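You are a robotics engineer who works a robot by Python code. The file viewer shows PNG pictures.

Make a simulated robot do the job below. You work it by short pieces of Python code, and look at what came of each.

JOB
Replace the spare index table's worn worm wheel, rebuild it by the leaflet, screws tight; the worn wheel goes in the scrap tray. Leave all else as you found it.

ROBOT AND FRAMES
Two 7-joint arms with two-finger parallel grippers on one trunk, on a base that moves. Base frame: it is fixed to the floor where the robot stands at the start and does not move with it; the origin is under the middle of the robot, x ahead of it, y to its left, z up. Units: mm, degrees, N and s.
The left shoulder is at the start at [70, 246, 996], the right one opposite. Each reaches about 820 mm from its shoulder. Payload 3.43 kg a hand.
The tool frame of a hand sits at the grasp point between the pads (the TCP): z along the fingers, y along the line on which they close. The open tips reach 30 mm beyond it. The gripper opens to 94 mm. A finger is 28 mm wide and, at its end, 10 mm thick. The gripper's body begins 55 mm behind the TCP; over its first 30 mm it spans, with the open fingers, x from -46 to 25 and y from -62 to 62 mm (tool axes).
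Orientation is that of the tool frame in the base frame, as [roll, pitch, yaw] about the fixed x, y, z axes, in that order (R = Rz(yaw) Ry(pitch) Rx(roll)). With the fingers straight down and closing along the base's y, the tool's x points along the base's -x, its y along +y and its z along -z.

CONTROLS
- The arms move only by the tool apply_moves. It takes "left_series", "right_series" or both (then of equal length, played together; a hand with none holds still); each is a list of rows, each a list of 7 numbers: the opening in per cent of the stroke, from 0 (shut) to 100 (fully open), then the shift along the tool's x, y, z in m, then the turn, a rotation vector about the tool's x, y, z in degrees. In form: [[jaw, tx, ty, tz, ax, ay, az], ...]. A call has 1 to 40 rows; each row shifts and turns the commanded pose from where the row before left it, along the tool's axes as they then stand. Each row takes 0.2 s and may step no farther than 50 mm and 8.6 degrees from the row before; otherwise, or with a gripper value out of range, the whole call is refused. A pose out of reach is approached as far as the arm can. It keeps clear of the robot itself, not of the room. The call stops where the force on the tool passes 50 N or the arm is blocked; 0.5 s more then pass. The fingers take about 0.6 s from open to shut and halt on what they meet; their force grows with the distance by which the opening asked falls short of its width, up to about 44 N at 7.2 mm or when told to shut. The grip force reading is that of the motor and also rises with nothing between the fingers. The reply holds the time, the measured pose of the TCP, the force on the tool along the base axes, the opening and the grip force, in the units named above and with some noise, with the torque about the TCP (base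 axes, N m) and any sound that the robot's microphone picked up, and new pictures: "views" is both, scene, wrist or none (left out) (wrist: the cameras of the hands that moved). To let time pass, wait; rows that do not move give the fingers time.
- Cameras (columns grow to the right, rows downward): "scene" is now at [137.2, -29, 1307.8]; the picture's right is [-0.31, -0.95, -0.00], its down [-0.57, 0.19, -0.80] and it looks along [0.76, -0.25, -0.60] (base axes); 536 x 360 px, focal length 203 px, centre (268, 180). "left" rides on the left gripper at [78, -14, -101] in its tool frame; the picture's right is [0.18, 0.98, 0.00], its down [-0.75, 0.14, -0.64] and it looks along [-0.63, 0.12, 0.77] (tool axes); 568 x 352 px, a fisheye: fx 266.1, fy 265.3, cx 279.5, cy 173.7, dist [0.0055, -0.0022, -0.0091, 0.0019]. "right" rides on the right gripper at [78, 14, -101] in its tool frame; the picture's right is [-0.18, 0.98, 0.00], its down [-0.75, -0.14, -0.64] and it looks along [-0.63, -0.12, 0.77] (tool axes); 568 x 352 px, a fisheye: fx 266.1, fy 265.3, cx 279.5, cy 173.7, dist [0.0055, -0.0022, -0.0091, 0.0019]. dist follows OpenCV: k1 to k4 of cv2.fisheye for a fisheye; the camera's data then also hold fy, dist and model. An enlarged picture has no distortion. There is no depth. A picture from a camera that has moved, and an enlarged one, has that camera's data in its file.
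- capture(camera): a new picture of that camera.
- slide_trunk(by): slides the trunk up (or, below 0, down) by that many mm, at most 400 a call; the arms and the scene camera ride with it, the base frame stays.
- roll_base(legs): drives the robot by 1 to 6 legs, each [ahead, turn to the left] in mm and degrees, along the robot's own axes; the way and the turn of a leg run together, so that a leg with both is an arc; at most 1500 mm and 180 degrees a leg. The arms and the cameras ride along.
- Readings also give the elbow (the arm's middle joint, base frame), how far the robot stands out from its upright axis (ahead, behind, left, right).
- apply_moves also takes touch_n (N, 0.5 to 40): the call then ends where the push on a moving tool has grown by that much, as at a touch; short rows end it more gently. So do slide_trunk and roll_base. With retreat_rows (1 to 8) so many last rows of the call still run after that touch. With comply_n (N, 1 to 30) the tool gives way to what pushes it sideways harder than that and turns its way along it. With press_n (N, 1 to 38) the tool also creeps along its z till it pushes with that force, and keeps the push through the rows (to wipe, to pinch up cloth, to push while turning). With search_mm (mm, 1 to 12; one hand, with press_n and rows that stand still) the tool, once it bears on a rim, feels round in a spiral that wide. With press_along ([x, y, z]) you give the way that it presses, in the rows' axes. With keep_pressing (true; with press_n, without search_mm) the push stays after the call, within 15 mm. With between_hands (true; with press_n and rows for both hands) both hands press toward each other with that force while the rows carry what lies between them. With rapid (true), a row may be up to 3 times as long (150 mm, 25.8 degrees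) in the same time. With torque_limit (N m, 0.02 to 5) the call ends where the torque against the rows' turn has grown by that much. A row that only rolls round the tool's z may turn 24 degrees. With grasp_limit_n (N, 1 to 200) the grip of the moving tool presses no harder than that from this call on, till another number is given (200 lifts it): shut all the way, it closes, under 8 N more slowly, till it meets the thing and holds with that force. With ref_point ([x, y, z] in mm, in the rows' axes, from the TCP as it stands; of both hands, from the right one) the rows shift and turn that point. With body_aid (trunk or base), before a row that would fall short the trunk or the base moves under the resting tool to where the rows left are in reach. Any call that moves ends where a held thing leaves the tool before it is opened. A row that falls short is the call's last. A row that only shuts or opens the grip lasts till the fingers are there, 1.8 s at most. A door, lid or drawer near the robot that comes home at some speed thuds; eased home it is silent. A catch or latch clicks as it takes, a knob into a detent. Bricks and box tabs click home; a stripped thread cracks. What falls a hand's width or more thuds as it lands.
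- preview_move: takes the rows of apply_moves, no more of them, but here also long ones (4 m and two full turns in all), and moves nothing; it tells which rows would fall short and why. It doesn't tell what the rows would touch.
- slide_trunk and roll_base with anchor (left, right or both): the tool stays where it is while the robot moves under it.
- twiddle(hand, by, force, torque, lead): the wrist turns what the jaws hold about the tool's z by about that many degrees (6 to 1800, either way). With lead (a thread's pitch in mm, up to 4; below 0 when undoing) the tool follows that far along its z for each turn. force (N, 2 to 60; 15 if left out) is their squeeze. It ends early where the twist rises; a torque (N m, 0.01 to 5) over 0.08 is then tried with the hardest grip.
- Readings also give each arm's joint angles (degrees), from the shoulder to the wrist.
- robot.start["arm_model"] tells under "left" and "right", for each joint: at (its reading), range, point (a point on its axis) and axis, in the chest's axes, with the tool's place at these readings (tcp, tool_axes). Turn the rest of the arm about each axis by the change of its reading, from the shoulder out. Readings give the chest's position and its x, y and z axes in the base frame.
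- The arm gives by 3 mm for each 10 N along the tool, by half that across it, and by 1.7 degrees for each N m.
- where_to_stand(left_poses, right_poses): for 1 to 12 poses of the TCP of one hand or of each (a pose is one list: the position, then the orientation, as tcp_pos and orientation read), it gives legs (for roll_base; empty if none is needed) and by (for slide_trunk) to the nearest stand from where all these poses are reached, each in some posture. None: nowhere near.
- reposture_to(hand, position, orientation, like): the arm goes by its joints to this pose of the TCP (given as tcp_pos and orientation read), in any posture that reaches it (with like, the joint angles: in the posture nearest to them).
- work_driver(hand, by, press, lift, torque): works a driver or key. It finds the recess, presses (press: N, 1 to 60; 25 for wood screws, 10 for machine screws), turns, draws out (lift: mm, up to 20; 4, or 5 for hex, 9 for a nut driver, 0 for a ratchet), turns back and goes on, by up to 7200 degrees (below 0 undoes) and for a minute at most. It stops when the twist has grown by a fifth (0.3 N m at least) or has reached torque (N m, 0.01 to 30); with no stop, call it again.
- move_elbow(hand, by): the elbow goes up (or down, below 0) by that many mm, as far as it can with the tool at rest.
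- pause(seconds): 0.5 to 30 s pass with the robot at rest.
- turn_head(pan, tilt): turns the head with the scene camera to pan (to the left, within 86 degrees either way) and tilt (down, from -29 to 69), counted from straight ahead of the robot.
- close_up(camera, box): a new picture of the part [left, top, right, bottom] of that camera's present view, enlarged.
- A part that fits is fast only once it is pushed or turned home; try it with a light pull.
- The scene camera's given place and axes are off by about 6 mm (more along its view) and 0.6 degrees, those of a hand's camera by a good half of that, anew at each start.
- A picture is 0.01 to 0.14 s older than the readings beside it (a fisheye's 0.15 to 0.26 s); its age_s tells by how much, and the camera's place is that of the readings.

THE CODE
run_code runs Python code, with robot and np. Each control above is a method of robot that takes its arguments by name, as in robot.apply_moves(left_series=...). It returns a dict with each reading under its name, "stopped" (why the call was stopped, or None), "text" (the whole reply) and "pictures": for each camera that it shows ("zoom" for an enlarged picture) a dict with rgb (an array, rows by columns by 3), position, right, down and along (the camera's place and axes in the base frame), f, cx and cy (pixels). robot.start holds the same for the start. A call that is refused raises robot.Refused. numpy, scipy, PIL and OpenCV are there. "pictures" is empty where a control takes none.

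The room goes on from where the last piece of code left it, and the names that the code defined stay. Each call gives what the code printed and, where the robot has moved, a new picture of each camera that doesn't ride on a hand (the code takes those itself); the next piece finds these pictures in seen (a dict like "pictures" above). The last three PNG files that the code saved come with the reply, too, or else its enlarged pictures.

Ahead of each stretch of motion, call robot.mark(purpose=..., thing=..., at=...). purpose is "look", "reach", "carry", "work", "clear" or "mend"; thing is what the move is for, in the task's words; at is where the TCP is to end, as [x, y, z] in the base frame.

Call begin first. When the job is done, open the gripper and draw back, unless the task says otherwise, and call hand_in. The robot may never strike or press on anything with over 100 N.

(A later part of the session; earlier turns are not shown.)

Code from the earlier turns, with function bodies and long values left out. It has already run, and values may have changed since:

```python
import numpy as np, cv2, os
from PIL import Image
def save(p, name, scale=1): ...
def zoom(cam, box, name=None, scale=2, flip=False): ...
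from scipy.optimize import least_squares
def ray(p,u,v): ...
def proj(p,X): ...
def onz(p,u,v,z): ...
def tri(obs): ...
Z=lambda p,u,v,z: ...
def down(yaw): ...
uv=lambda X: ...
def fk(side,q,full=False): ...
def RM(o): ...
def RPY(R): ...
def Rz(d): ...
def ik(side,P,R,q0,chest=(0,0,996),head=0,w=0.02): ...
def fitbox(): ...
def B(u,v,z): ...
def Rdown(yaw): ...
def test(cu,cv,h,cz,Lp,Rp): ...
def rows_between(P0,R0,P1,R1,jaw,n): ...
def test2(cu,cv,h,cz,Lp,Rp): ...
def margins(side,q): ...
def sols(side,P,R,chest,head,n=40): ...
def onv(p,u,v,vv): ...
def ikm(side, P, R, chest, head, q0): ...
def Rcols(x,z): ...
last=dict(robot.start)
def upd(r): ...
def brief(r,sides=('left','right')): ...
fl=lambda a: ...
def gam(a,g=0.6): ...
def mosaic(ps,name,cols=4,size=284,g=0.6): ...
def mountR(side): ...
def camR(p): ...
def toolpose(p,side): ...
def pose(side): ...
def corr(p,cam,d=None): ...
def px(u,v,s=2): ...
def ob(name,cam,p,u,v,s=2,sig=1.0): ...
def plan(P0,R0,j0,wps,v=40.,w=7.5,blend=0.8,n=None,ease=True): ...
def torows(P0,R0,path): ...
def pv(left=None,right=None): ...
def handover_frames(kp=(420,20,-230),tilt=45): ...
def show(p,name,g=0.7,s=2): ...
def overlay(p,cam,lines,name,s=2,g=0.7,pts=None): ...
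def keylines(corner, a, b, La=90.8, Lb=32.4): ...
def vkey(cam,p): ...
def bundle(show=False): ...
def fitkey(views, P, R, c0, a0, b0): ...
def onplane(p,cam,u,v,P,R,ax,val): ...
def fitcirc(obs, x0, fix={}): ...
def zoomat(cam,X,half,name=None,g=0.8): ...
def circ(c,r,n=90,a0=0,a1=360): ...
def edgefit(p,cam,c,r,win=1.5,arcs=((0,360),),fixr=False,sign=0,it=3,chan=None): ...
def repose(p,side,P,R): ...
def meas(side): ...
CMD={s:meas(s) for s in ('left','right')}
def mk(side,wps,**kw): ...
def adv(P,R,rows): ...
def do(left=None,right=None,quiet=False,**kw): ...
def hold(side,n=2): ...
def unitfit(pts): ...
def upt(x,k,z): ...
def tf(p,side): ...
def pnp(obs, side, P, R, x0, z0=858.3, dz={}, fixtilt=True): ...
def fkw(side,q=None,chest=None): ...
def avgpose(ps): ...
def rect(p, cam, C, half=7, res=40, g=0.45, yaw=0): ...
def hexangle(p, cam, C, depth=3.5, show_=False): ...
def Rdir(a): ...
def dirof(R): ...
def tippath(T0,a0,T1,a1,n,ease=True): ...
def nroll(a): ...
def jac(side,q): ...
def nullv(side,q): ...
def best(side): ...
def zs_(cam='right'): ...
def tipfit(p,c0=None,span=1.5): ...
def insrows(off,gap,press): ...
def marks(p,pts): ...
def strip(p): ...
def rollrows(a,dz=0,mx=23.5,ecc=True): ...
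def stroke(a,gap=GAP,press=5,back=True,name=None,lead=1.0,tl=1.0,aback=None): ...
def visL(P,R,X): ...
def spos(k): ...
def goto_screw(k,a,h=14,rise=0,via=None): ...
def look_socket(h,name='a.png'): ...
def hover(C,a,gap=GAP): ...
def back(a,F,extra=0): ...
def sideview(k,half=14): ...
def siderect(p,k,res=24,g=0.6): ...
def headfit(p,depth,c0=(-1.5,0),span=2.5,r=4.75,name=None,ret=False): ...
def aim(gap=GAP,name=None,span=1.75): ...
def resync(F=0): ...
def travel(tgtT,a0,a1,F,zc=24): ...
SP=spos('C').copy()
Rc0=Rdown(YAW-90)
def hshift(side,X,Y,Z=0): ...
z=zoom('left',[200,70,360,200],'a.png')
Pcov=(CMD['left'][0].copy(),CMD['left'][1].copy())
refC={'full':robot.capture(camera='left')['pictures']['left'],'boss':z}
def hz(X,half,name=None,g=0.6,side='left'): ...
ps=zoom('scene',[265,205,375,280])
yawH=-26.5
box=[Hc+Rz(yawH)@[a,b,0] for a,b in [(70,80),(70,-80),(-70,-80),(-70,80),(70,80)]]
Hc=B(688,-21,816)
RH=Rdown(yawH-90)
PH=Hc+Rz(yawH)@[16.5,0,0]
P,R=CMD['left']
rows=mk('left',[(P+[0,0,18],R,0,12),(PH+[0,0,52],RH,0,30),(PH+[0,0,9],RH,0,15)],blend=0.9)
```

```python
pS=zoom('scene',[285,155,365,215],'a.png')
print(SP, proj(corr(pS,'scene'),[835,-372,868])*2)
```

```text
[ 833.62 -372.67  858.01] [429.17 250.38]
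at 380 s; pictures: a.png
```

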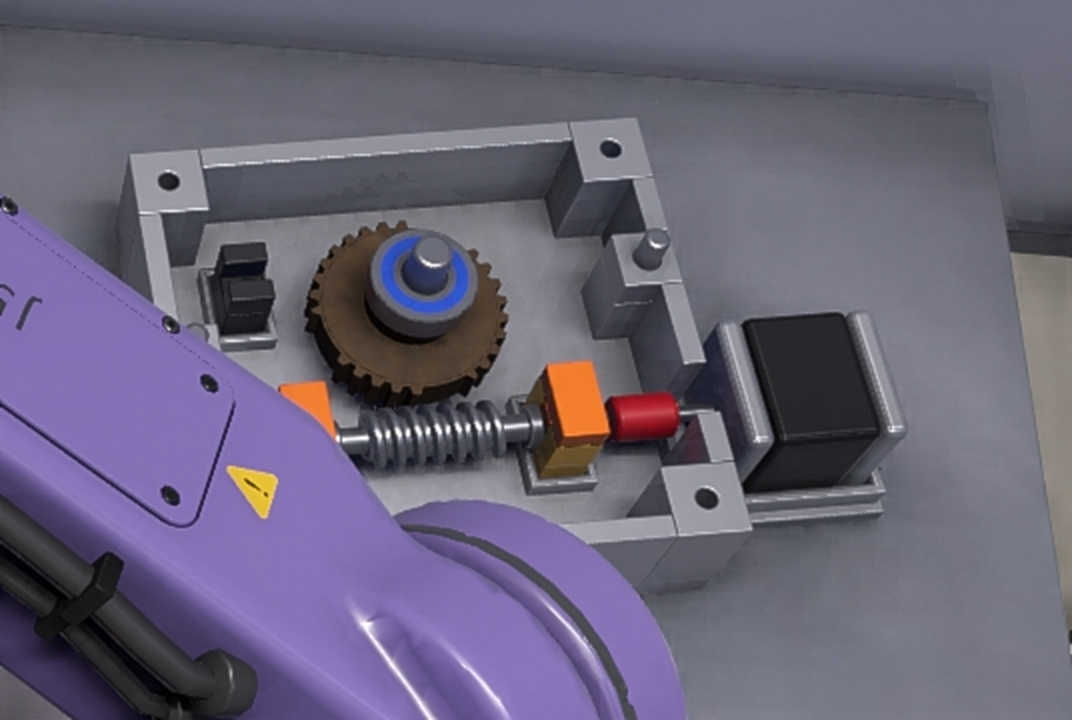

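```python
print(last['trunk travel left (down, up)'],last['chest position'])
def q4(u,v,z,chz=1217,yaw=-60,back=0,hd=-24.9):
    c=np.array([425.3,-82.5,chz])-back*Rz(hd)[:,0]
    q,e=ikm('left',B(u,v,z),Rdown(yaw),c,hd,[85,40,60,130,-80,-70,40]); return q.round(0),round(e,1)
for chz,bk in ((1217,0),(1255,0),(1217,60),(1217,90)):
    print('---',chz,bk)
    for u,v,z in [(690,409,849),(690,409,885),(730,409,885),(772,310,900),(785,385,837),(785,385,880),(911,-64,865),(911,-64,930)]:
        print((u,v,z),*q4(u,v,z,chz,back=bk))
zoom('scene',[135,190,285,275],'a.png')
```

```text
[-795.0, 45.0] [425.3, -82.6, 1216.7]
--- 1217 0
(690, 409, 849) [  74.  108.   61.  141. -105.  -70.   26.] 0.0
(690, 409, 885) [ 16. 113. 120. 143. -95. -55.  24.] 9.5
(730, 409, 885) [ 80. 106.  67. 140. -92. -80.  26.] 0.0
(772, 310, 900) [ 92.  81.  61. 138. -86. -85.  49.] 0.0
(785, 385, 837) [ 85.  87.  58. 126. -94. -72.  31.] 0.0
(785, 385, 880) [ 87.  92.  64. 131. -87. -81.  31.] 0.0
(911, -64, 865) [ 72.  -3.  86.  63. -76. -95.  61.] 0.0
(911, -64, 930) [ 81.  -1.  85.  69. -67. -99.  66.] 0.0
--- 1255 0
(690, 409, 849) [  74.  101.   55.  136. -112.  -64.   28.] 0.0
(690, 409, 885) [  74.  107.   61.  141. -105.  -70.   26.] 0.0
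(730, 409, 885) [ 79. 101.  61. 135. -99. -73.  26.] 0.0
(772, 310, 900) [ 89.  77.  57. 134. -93. -78.  49.] 0.0
(785, 385, 837) [ 83.  82.  54. 121. -99. -65.  31.] 0.0
(785, 385, 880) [ 85.  88.  59. 127. -93. -73.  31.] 0.0
(911, -64, 865) [ 67.  -5.  86.  57. -81. -91.  57.] 0.0
(911, -64, 930) [ 76.  -2.  85.  66. -72. -97.  63.] 0.0
--- 1217 60
(690, 409, 849) [ 81.  97.  61. 133. -96. -74.  27.] 0.0
(690, 409, 885) [ 83. 101.  66. 137. -89. -81.  27.] 0.0
(730, 409, 885) [ 87.  94.  65. 130. -85. -82.  27.] 0.0
(772, 310, 900) [ 96.  72.  60. 126. -80. -82.  45.] 0.0
(785, 385, 837) [ 89.  77.  58. 116. -87. -71.  28.] 0.0
(785, 385, 880) [ 92.  81.  62. 120. -81. -80.  29.] 0.0
(911, -64, 865) [ 72. -13.  87.  37. -74. -93.  45.] 0.0
(911, -64, 930) [ 80.  -9.  87.  47. -66. -99.  52.] 0.0
--- 1217 90
(690, 409, 849) [ 84.  92.  61. 128. -92. -74.  27.] 0.0
(690, 409, 885) [ 86.  96.  65. 132. -86. -82.  28.] 0.0
(730, 409, 885) [ 90.  89.  64. 124. -82. -81.  27.] 0.0
(772, 310, 900) [ 97.  67.  60. 120. -77. -81.  42.] 0.0
(785, 385, 837) [ 89.  72.  59. 110. -83. -70.  26.] 0.0
(785, 385, 880) [ 93.  76.  61. 114. -78. -79.  27.] 0.0
(911, -64, 865) [ 72. -22.  90.  19. -75. -90.  33.] 6.2
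(911, -64, 930) [ 80. -19.  88.  27. -65. -98.  41.] 0.0
at 380 s; pictures: a.png
```

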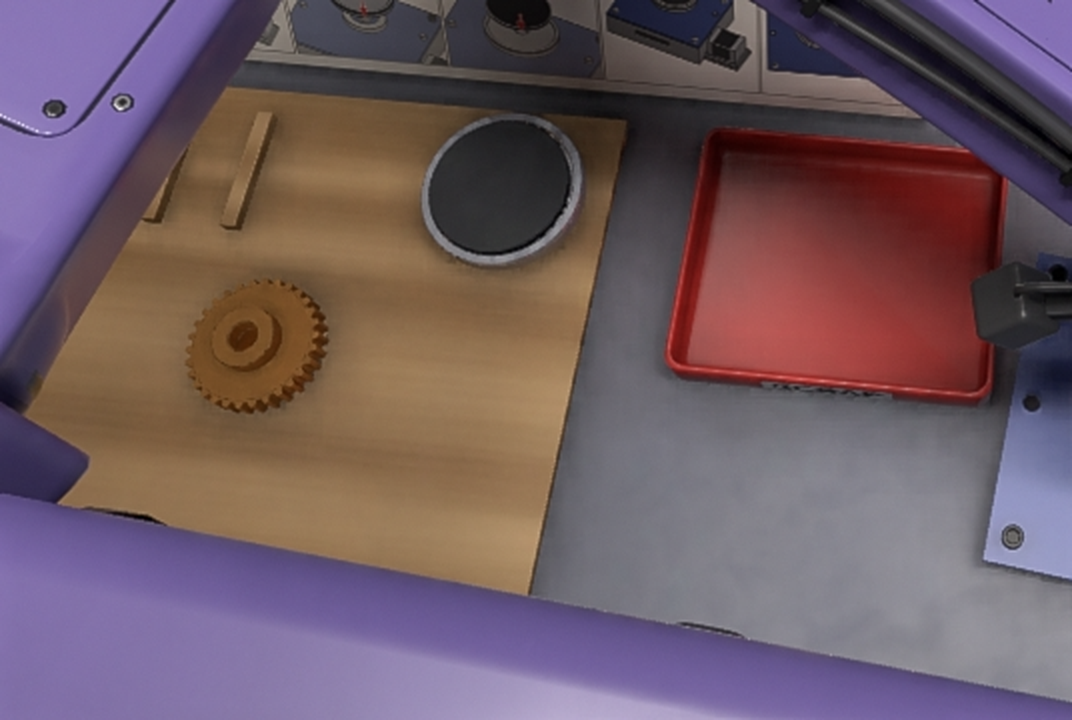

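```python
PHrest=(CMD['left'][0]+[0,0,-0.8],CMD['left'][1].copy())
robot.mark(purpose='clear',thing='cover',at=fl(PHrest[0]+[0,0,25]))
r=do(left=[[0,0,0,0.001,0,0,0],[72,0,0,0,0,0,0]])
refC['rest']=robot.capture(camera='left')['pictures']['left']
SPc=Pcov[0].copy()+Rc0@[0.9,-0.2,0]
tg=np.r_[SPc[:2],908]
robot.mark(purpose='reach',thing='upper bearing',at=fl(tg))
P,R=CMD['left']
rows=mk('left',[(P+[0,0,24],R,72,14),(P+[35,-20,66],R,66,36),(np.r_[SPc[:2]-[12,-7],918],Rc0,55,36),(tg,Rc0,55,14)],blend=0.8)
if pv(left=rows): r=do(left=rows,views='wrist'); show(r['pictures']['left'],'a.png')
zb=hz([0,0,-60],48,'b.png')
```

```text
t=380.5 stopped=None
 left: P=[653.7, -263.1, 849.1] O=[179.9, 0.1, 63.4] F=[-0.1, -0.2, 1.6] T=[0.02, -0.04, 0.02] w=67.3 gf=0.1 q=[84.6, 2.0, 64.4, 107.5, -81.2, -79.6, 40.1]
 {"left joints allow a turn about the tool's z of": [210.0, -130.0], 'robot x, y, heading': [421.9, -83.3, -24.9], 'chest position': [425.2, -82.1, 1215.6]}
   left cmd [ 653.1 -262.8  848.7] [-179.9    0.    63.2] meas-cmd [0.6 0.3 0. ] [-0.05 -0.11  0.08] 
preview 11 rows: every row is in reach
t=383.6 stopped=None
 left: P=[836.2, -370.0, 908.4] O=[-179.9, 0.1, 80.2] F=[0.1, 0.6, 0.1] T=[0.02, 0.0, 0.01] w=51.5 gf=0.0 q=[86.6, -2.8, 74.0, 67.4, -61.1, -88.1, 21.0]
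 {"left joints allow a turn about the tool's z of": [200.0, -170.0], 'robot x, y, heading': [421.9, -83.3, -24.9], 'chest position': [425.9, -81.5, 1214.7]}
   left cmd [ 834.9 -371.1  908. ] [180.   0.  80.] meas-cmd [1.  0.9 0.7] [-0.02  0.1   0.16]
at 384 s; pictures: scene, a.png, b.png
```

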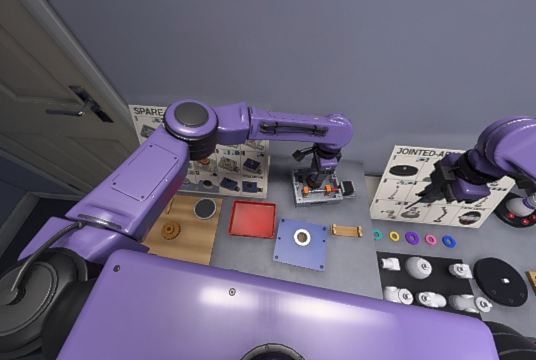

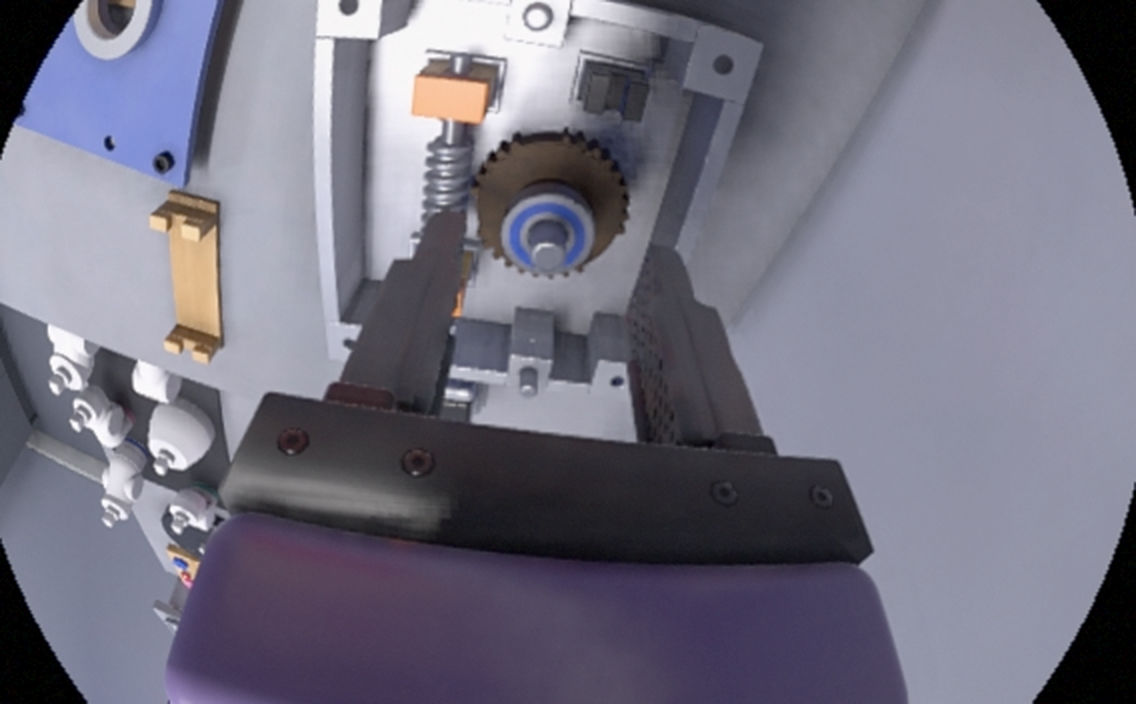

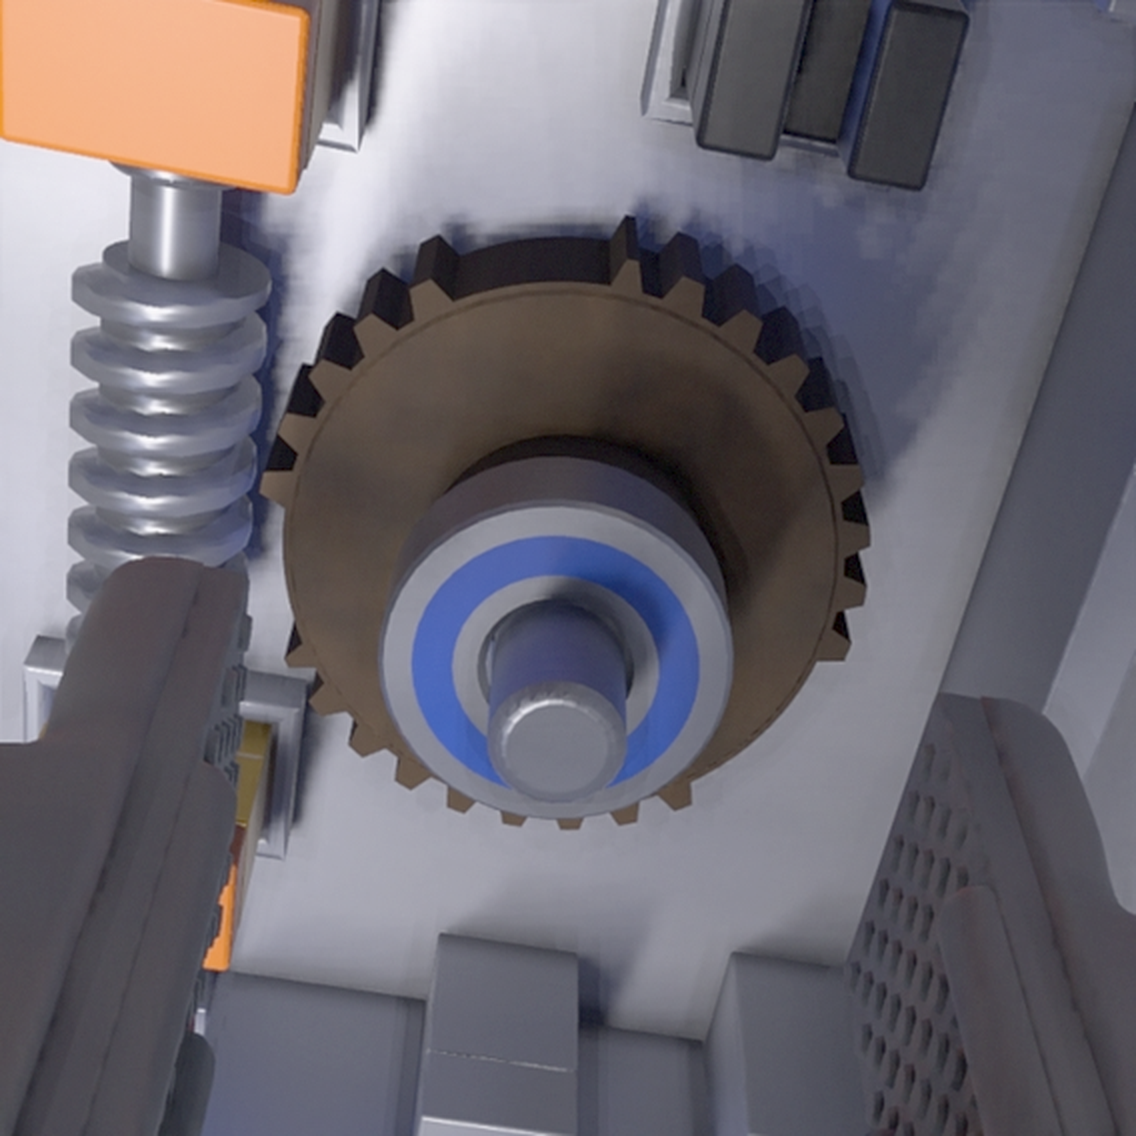

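```python
def blue(p): a=p['rgb'].astype(float); return (a[...,2]-a[...,0])/(a.sum(2)+10)*255
def depthfit(p,X0,d,r,Y0=0,it=3,**kw):
    c=np.array([X0,Y0,-d],float); cam=corr(p,'left')['position']
    for i in range(it):
        c,r,res,n=edgefit(p,'left',c,r,**kw)
        s=(X0-cam[0])/(c[0]-cam[0]); c=cam+(c-cam)*s; r*=s
    return c.round(2),round(r,2),round(res,3),n
pb=tf(refC['boss'],'left')
print('blue',depthfit(pb,-0.98,27,13,win=2,sign=-1,chan=blue(pb),arcs=((45,315),)))
print('sp top',depthfit(pb,-0.98,13,5,win=1.5,sign=0,arcs=((0,360),)))
pz=tf(zb,'left')
for d in (50,52,54):
    print(d,edgefit(pz,'left',[0,0,-d],13,win=2.5,sign=-1,chan=blue(pz),arcs=((45,315),),it=5))
Image.fromarray(rect(tf(r['pictures']['left'],'left'),'left',[0,0,-62],half=100,res=5,g=0.9)).save('b.png')
```

```text
blue (array([ -0.98,  -0.13, -27.21]), np.float64(12.8), 0.001, 90)
sp top (array([ -0.98,   0.62, -13.03]), np.float64(4.82), 0.117, 115)
50 (array([  0.48,  -1.34, -50.  ]), np.float64(12.646520187485866), 0.002770361794067533, 90)
52 (array([  1.53,  -1.18, -52.  ]), np.float64(12.807405096323631), 0.002416289075288347, 90)
54 (array([  2.59,  -1.02, -54.  ]), np.float64(12.969268531503879), 0.002770442540773743, 90)
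at 384 s; pictures: b.png
```

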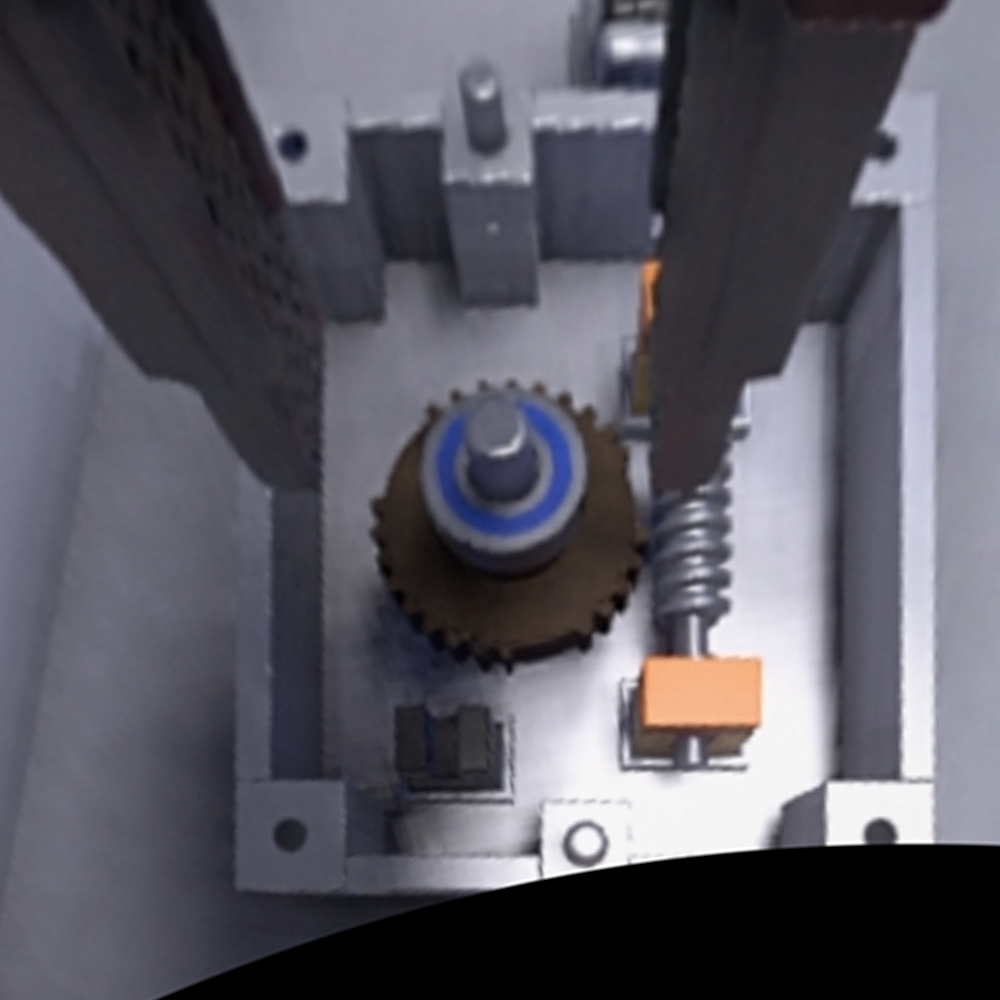

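```python
refW={'zb':zb,'full':r['pictures']['left'],'P':CMD['left'][0].copy()}
lines=[circ([1.53,-1.18,-52],16),circ([1.53,-1.18,-62],16,a0=120,a1=240),circ([1.53,-1.18,-38],6)]
# wheel root circle from hand-picked edge points in the gaps
pts=[(470,293),(520,283),(580,283),(286,520),(286,570),(294,620),(810,680),(770,728),(715,768)]
def f(x):
    X=np.array([onz(corr(pz,'left'),*px(u,v),-x[0]) for u,v in pts]); return np.linalg.norm(X[:,:2]-[1.53,-1.18],axis=1)-x[1]
s=least_squares(f,[72,29]); print(s.x,s.fun.round(2))
lines+=[circ([1.53,-1.18,-s.x[0]],s.x[1]),circ([1.53,-1.18,-s.x[0]],32),circ([1.53,-1.18,-s.x[0]],15,a0=120,a1=240),circ([1.53,-1.18,-s.x[0]-12],s.x[1],a0=120,a1=240)]
overlay(pz,'left',lines,'b.png')
tg=hshift('left',1.5,-1.2,-30)
robot.mark(purpose='reach',thing='upper bearing',at=fl(tg))
r=do(left=mk('left',[(tg,Rc0,46,10)],ease=False)+[[0,0,0,0,0,0,0]]*2)
Pbrg=(CMD['left'][0].copy(),CMD['left'][1].copy())
z=hz([0,0,-22],30,'a.png'); refB={'grip':z}
pb=tf(z,'left'); print(edgefit(pb,'left',[0,0,-22],12.8,win=2.5,sign=-1,chan=blue(pb),arcs=((45,315),),it=5))
```

```text
[72.13 27.13] [ 0.27  0.26  0.19 -0.77 -0.79 -0.55  0.78  0.5   0.11]
t=385.6 stopped=None
 left: P=[833.6, -371.9, 877.9] O=[-179.8, 0.0, 80.2] F=[-0.1, 0.1, 0.4] T=[0.0, -0.03, 0.04] w=30.7 gf=44.1 q=[82.7, -4.4, 73.1, 64.0, -64.4, -85.8, 19.2]
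 {"left joints allow a turn about the tool's z of": [190.0, -170.0], 'robot x, y, heading': [421.9, -83.3, -24.9], 'chest position': [425.8, -81.7, 1215.8]}{'left_mean force': [0.9, -0.87, 0.76], 'right_mean force': [-0.13, -0.15, -0.38]}
   left cmd [ 833.5 -372.3  878. ] [180.   0.  80.] meas-cmd [0.5 0.8 0.3] [0.07 0.18 0.15] 
(array([ -0.32,  -0.25, -22.  ]), np.float64(12.855736991102887), 0.002526102175942846, 90)
at 386 s; pictures: scene, b.png, a.png
```

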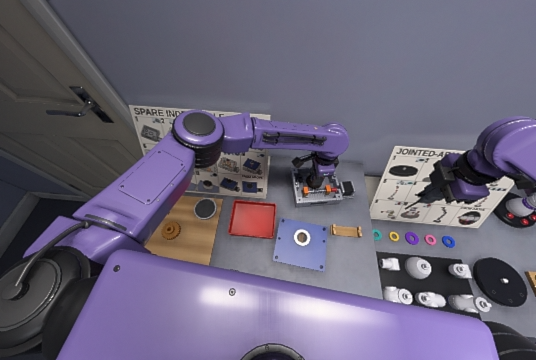

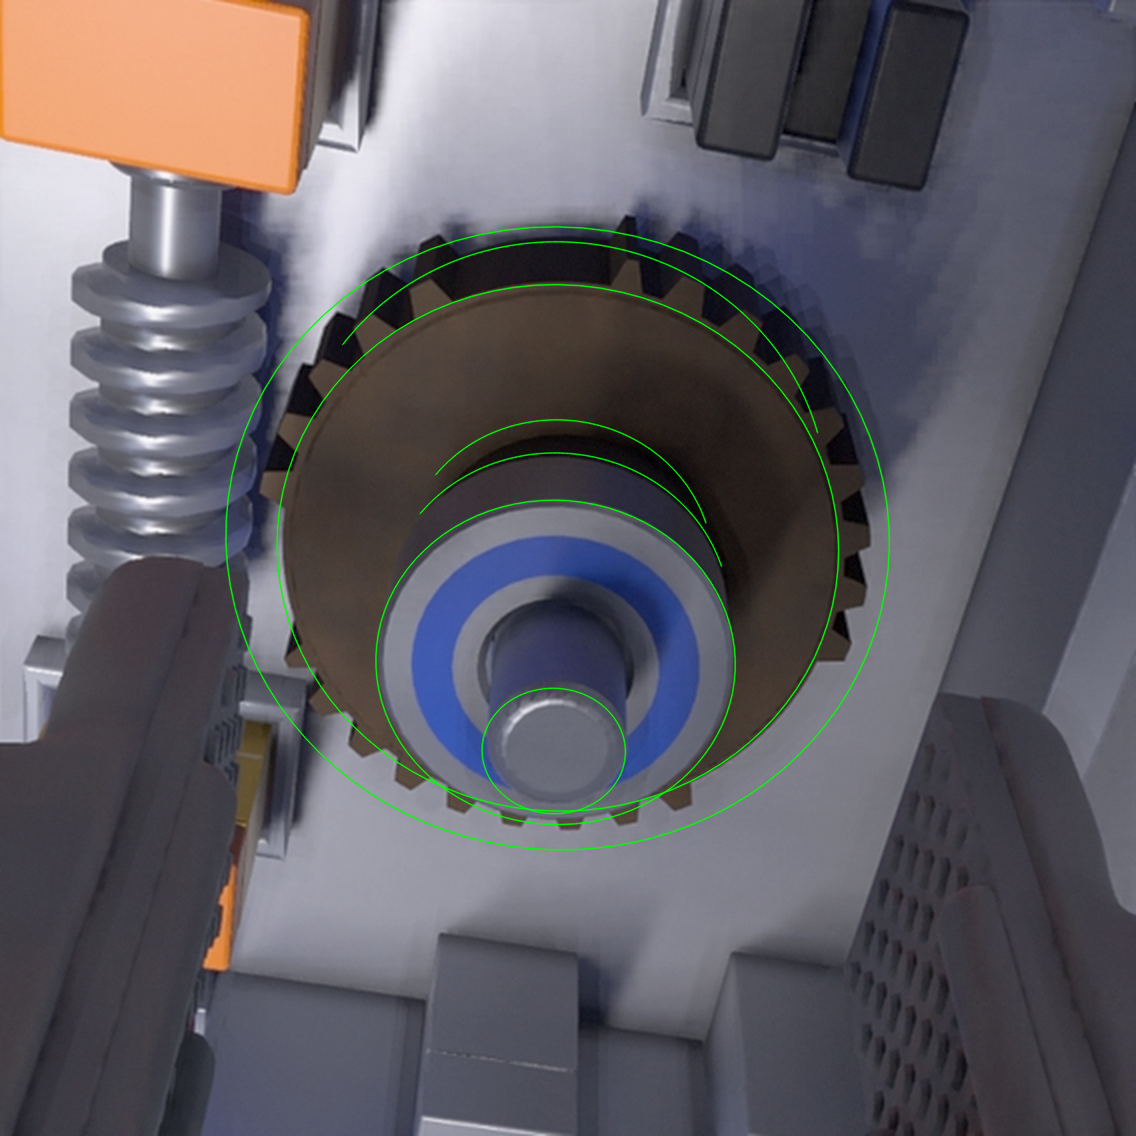

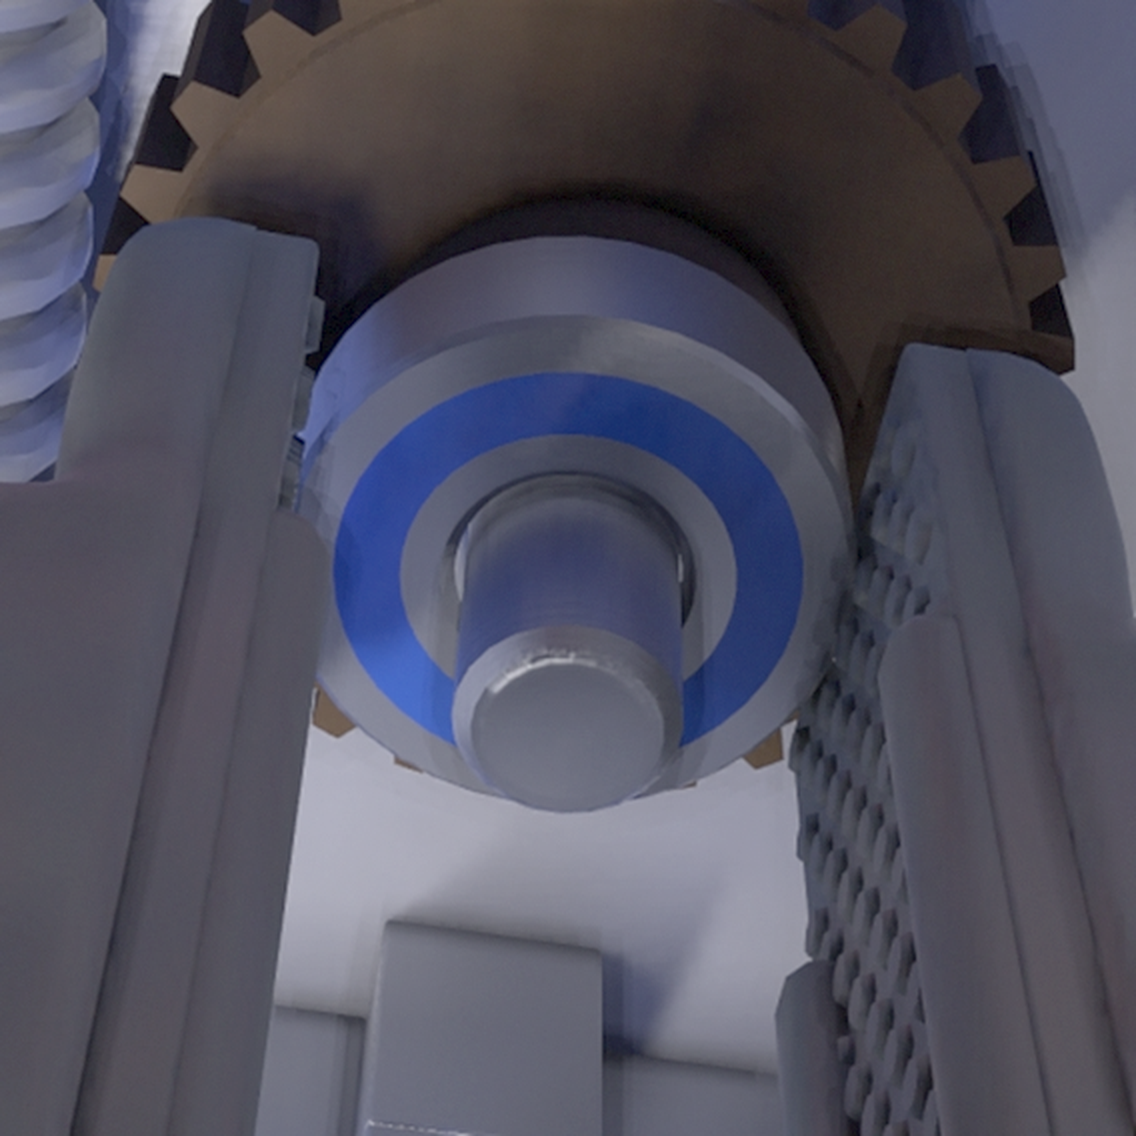

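```python
robot.mark(purpose='carry',thing='upper bearing',at=fl(Pbrg[0]+[0,0,31]))
r=do(left=[[0,0,0,-0.003,0,0,0]]*2+[[0,0,0,-0.005,0,0,0]]*5,touch_n=22)
refB['up']=hz([0,0,-35],40,'a.png'); refB['upP']=CMD['left'][0].copy()
zoom('scene',[285,145,365,215],'b.png')
```

```text
t=387.4 stopped=None
 left: P=[834.1, -371.3, 909.1] O=[-179.8, 0.0, 80.2] F=[-0.8, -0.1, -0.4] T=[0.01, -0.01, -0.02] w=30.7 gf=43.6 q=[86.7, -3.4, 73.7, 66.8, -60.7, -88.0, 20.9]
 {"left joints allow a turn about the tool's z of": [200.0, -170.0], 'robot x, y, heading': [421.9, -83.3, -24.9], 'chest position': [425.8, -81.9, 1215.8]}
   left cmd [ 833.5 -372.3  909. ] [180.   0.  80.] meas-cmd [0.3 0.8 0.5] [0.08 0.19 0.18]
at 387 s; pictures: scene, a.png, b.png
```

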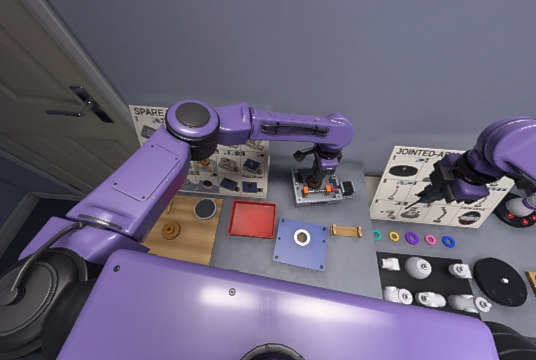

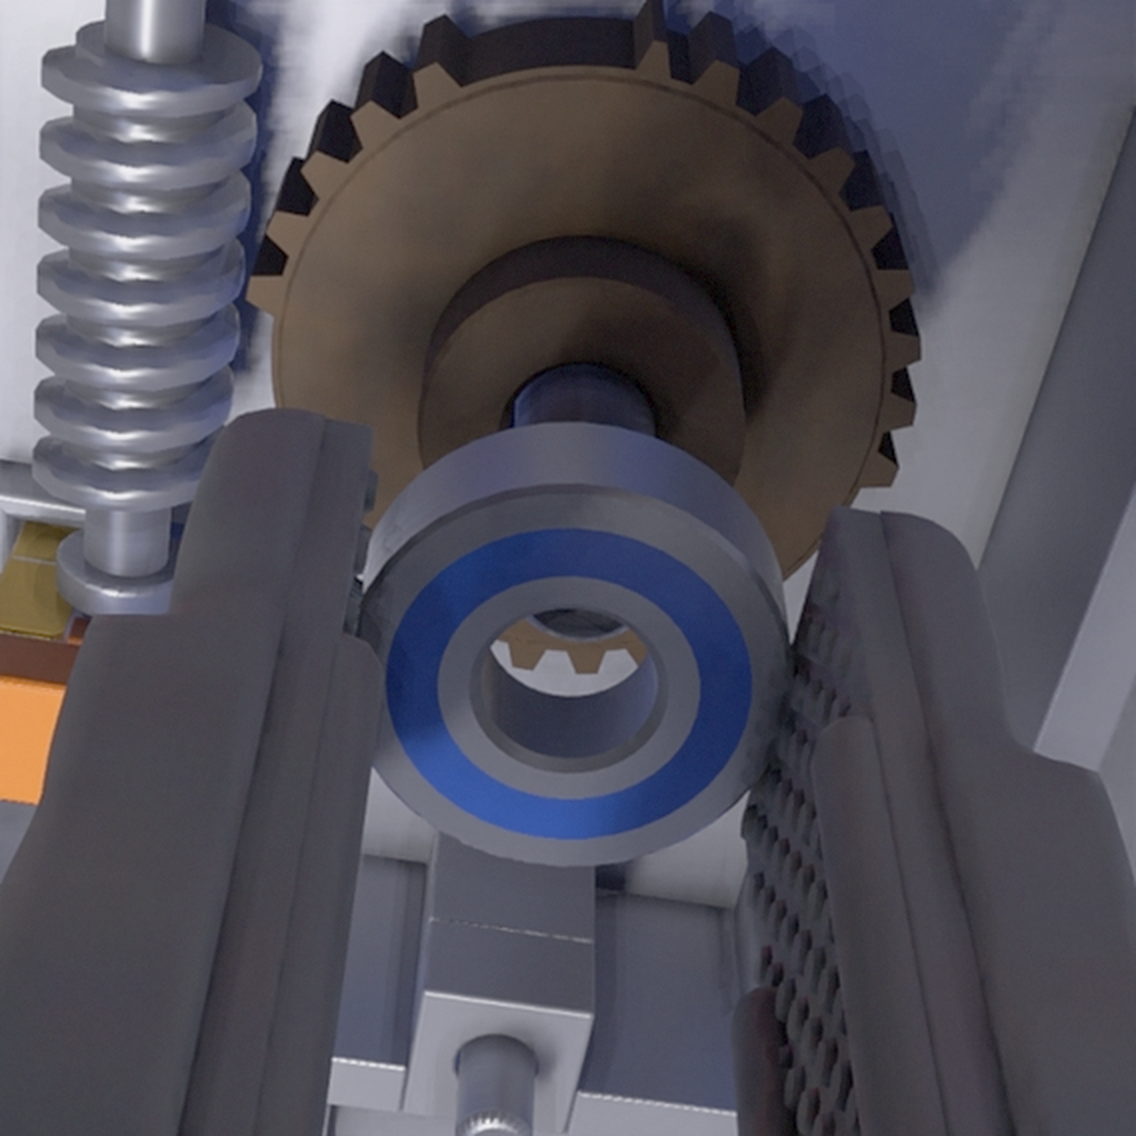

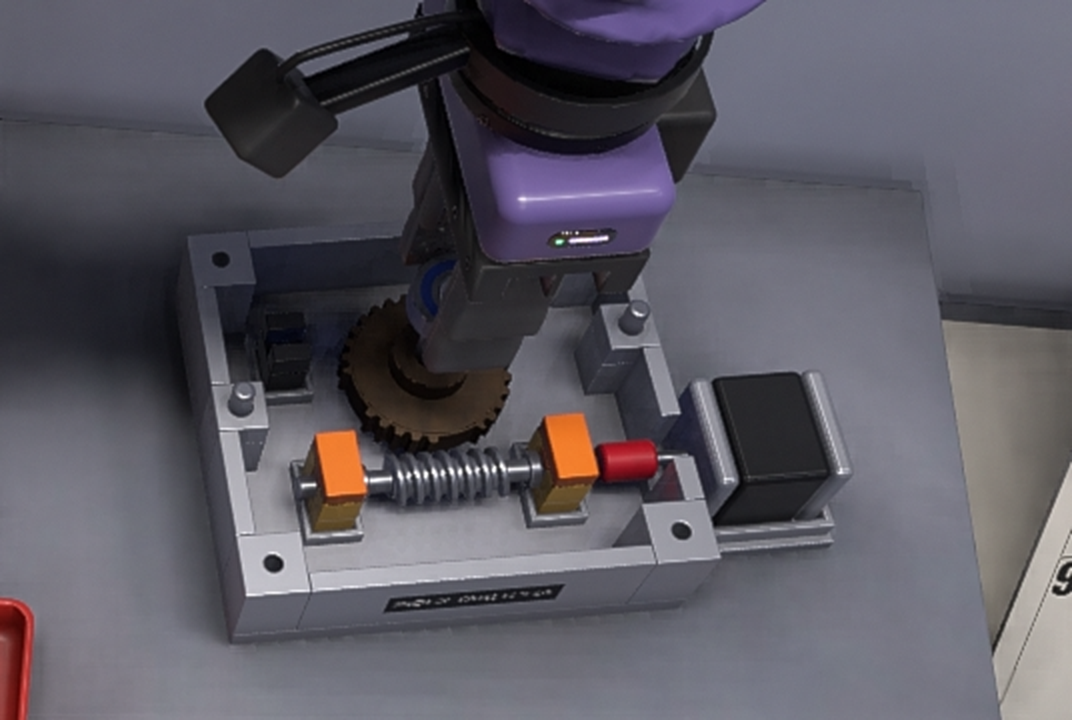

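```python
PB=B(783,385,838)
robot.mark(purpose='carry',thing='upper bearing',at=fl(PB))
P,R=CMD['left']
rows=mk('left',[(B(880,-20,916),Rc0,0,30),(B(800,110,905),Rc0,0,44),(B(783,350,880),Rc0,0,44),(PB+[0,0,22],Rc0,0,25),(PB+[0,0,7],Rc0,0,12)],blend=0.9)
if pv(left=rows):
    r=do(left=rows,views='wrist'); show(r['pictures']['left'],'a.png'); pBoard=r['pictures']['left']
    r=do(left=[[0,0,0,0.0025,0,0,0]]*5,touch_n=2.5)
```

```text
preview 16 rows: every row is in reach
t=390.9 stopped=None
 left: P=[866.3, 95.2, 845.6] O=[-179.8, 0.0, 80.2] F=[0.4, -0.2, -0.8] T=[0.0, -0.02, 0.01] w=30.7 gf=44.3 q=[94.8, 87.9, 49.8, 127.9, -92.7, -74.0, -8.8]
 {"left joints allow a turn about the tool's z of": [160.0, -180.0], 'robot x, y, heading': [421.9, -83.3, -24.9], 'chest position': [425.9, -81.4, 1215.6]}
   left cmd [867.5  94.  845. ] [180.   0.  80.] meas-cmd [-0.7  1.4  0.4] [0.12 0.19 0.22] 
t=392.2 stopped=stopped in row 4 (left hand): the force on the tool changed by as much as was asked; the commanded pose now lies on the row's line, as far along as the tool got
 left: P=[867.8, 94.3, 841.3] O=[-179.8, 0.1, 80.2] F=[0.5, -0.4, -0.3] T=[0.0, 0.0, 0.0] w=30.7 gf=44.3 q=[94.4, 87.2, 49.3, 127.3, -93.4, -72.9, -8.7]
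 {"left joints allow a turn about the tool's z of": [160.0, -180.0], 'robot x, y, heading': [421.9, -83.3, -24.9], 'chest position': [425.9, -81.5, 1215.5], 'stopped in row 4 (left hand)': "the force on the tool changed by as much as was asked; the commanded pose now lies on the row's line, as far along as the tool got"}
   left cmd [867.7  93.8 840.4] [-179.8    0.    80.2] meas-cmd [0. 0. 0.] [0. 0. 0.] (reset)
at 392 s; pictures: scene, a.png
```

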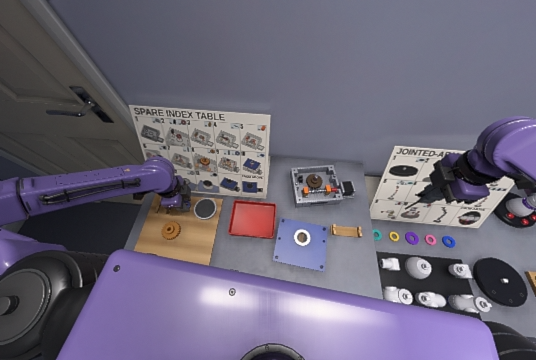

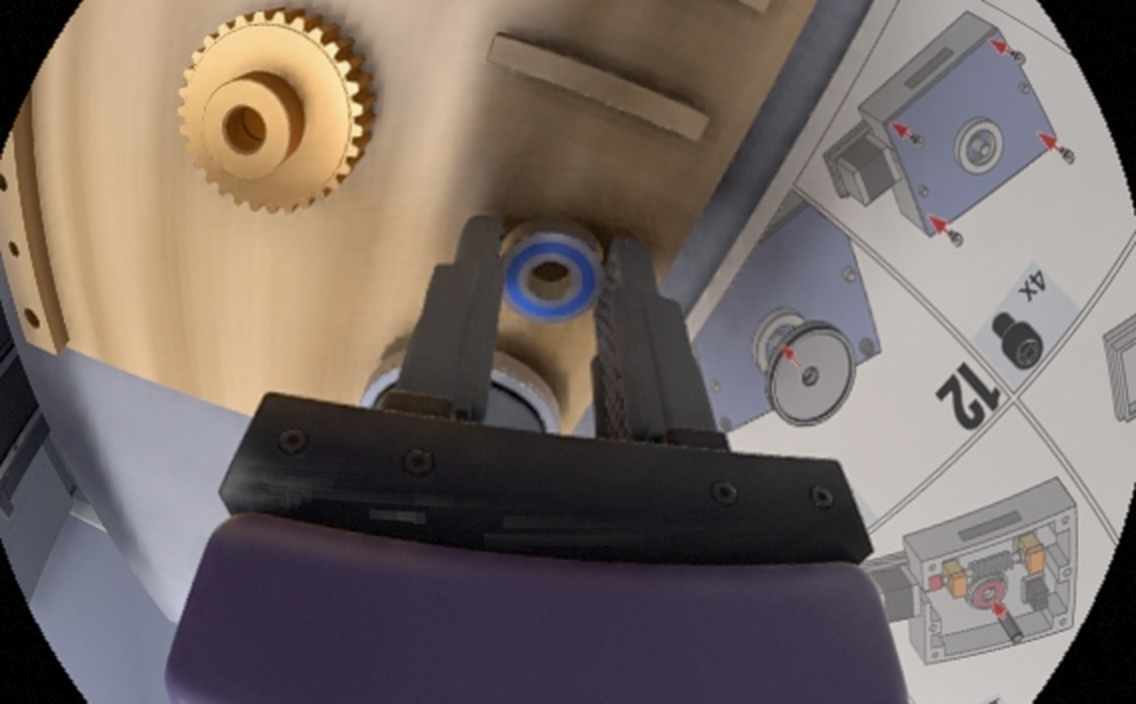

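```python
zN=zoom('left',[80,0,200,115],'a.png'); zNpose=meas('left')
pN=zN
Image.fromarray(rect(zN,'left',B(690,409,822),half=45,res=11,g=0.9,yaw=-20)).save('b.png')
```

```text
at 392 s; pictures: a.png, b.png
```

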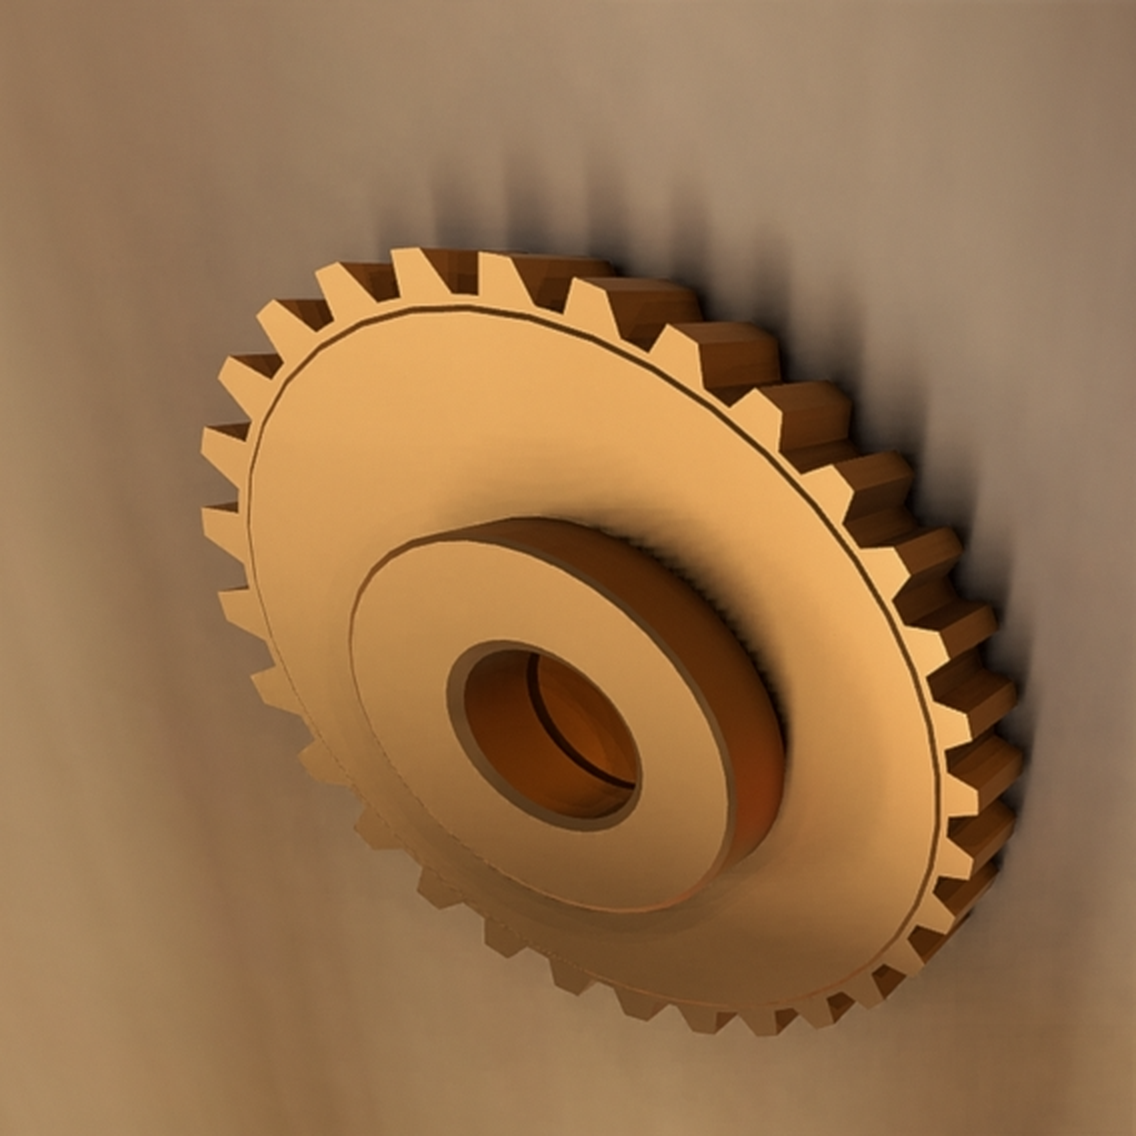

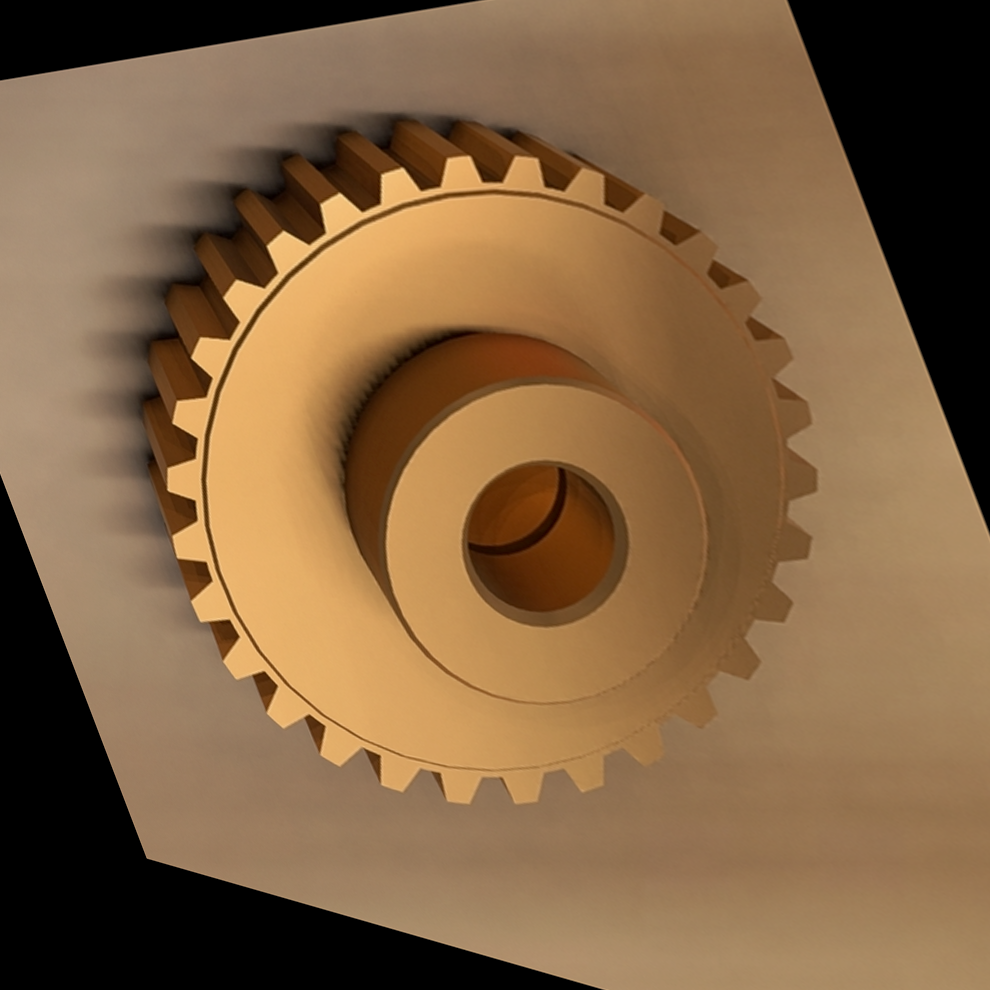

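```python
PBrest=(CMD['left'][0]+[0,0,-0.3],CMD['left'][1].copy()); PN=B(691.4,409.3,822)
robot.mark(purpose='clear',thing='upper bearing',at=fl(PBrest[0]+[0,0,25]))
r=do(left=[[0,0,0,0.0004,0,0,0],[46,0,0,0,0,0,0]],quiet=True)
SPw=Pbrg[0][:2]+(Rc0@[0.3,-0.25,0])[:2]
tg=np.r_[SPw,868.2]
robot.mark(purpose='reach',thing='worn worm wheel',at=fl(tg))
P,R=CMD['left']
rows=mk('left',[(P+[0,0,20],Rc0,46,14),(B(783,345,884),Rc0,46,36),(B(800,110,912),Rc0,46,44),(np.r_[SPw+[-6,10],920],Rc0,46,40),(np.r_[SPw,900],Rc0,46,14),(tg+[0,0,12],Rc0,46,12)],blend=0.8)
if pv(left=rows):
    r=do(left=rows)
    z=hz([0,0,-36],36,'a.png'); pz=tf(z,'left'); refW['hub']=z
    print(edgefit(pz,'left',[0,0,-10.2],4.8,win=2,arcs=((0,360),),it=4))
```

```text
preview 18 rows: every row is in reach
t=396.9 stopped=None
 left: P=[832.5, -370.6, 880.9] O=[179.7, -0.2, 79.8] F=[0.8, 0.1, -1.2] T=[-0.02, -0.02, 0.03] w=44.0 gf=0.0 q=[85.1, -4.6, 70.6, 65.3, -62.5, -83.9, 19.0]
 {"left joints allow a turn about the tool's z of": [190.0, -170.0], 'robot x, y, heading': [421.9, -83.3, -24.9], 'chest position': [426.5, -82.8, 1214.3]}
   left cmd [ 833.3 -372.   880.2] [180.   0.  80.] meas-cmd [-1.5  1.6  0.6] [ 0.13 -0.29 -0.21] 
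(array([ -2.22,   2.7 , -10.2 ]), np.float64(4.631083547803785), 0.12667958648594935, 110)
at 397 s; pictures: scene, a.png
```

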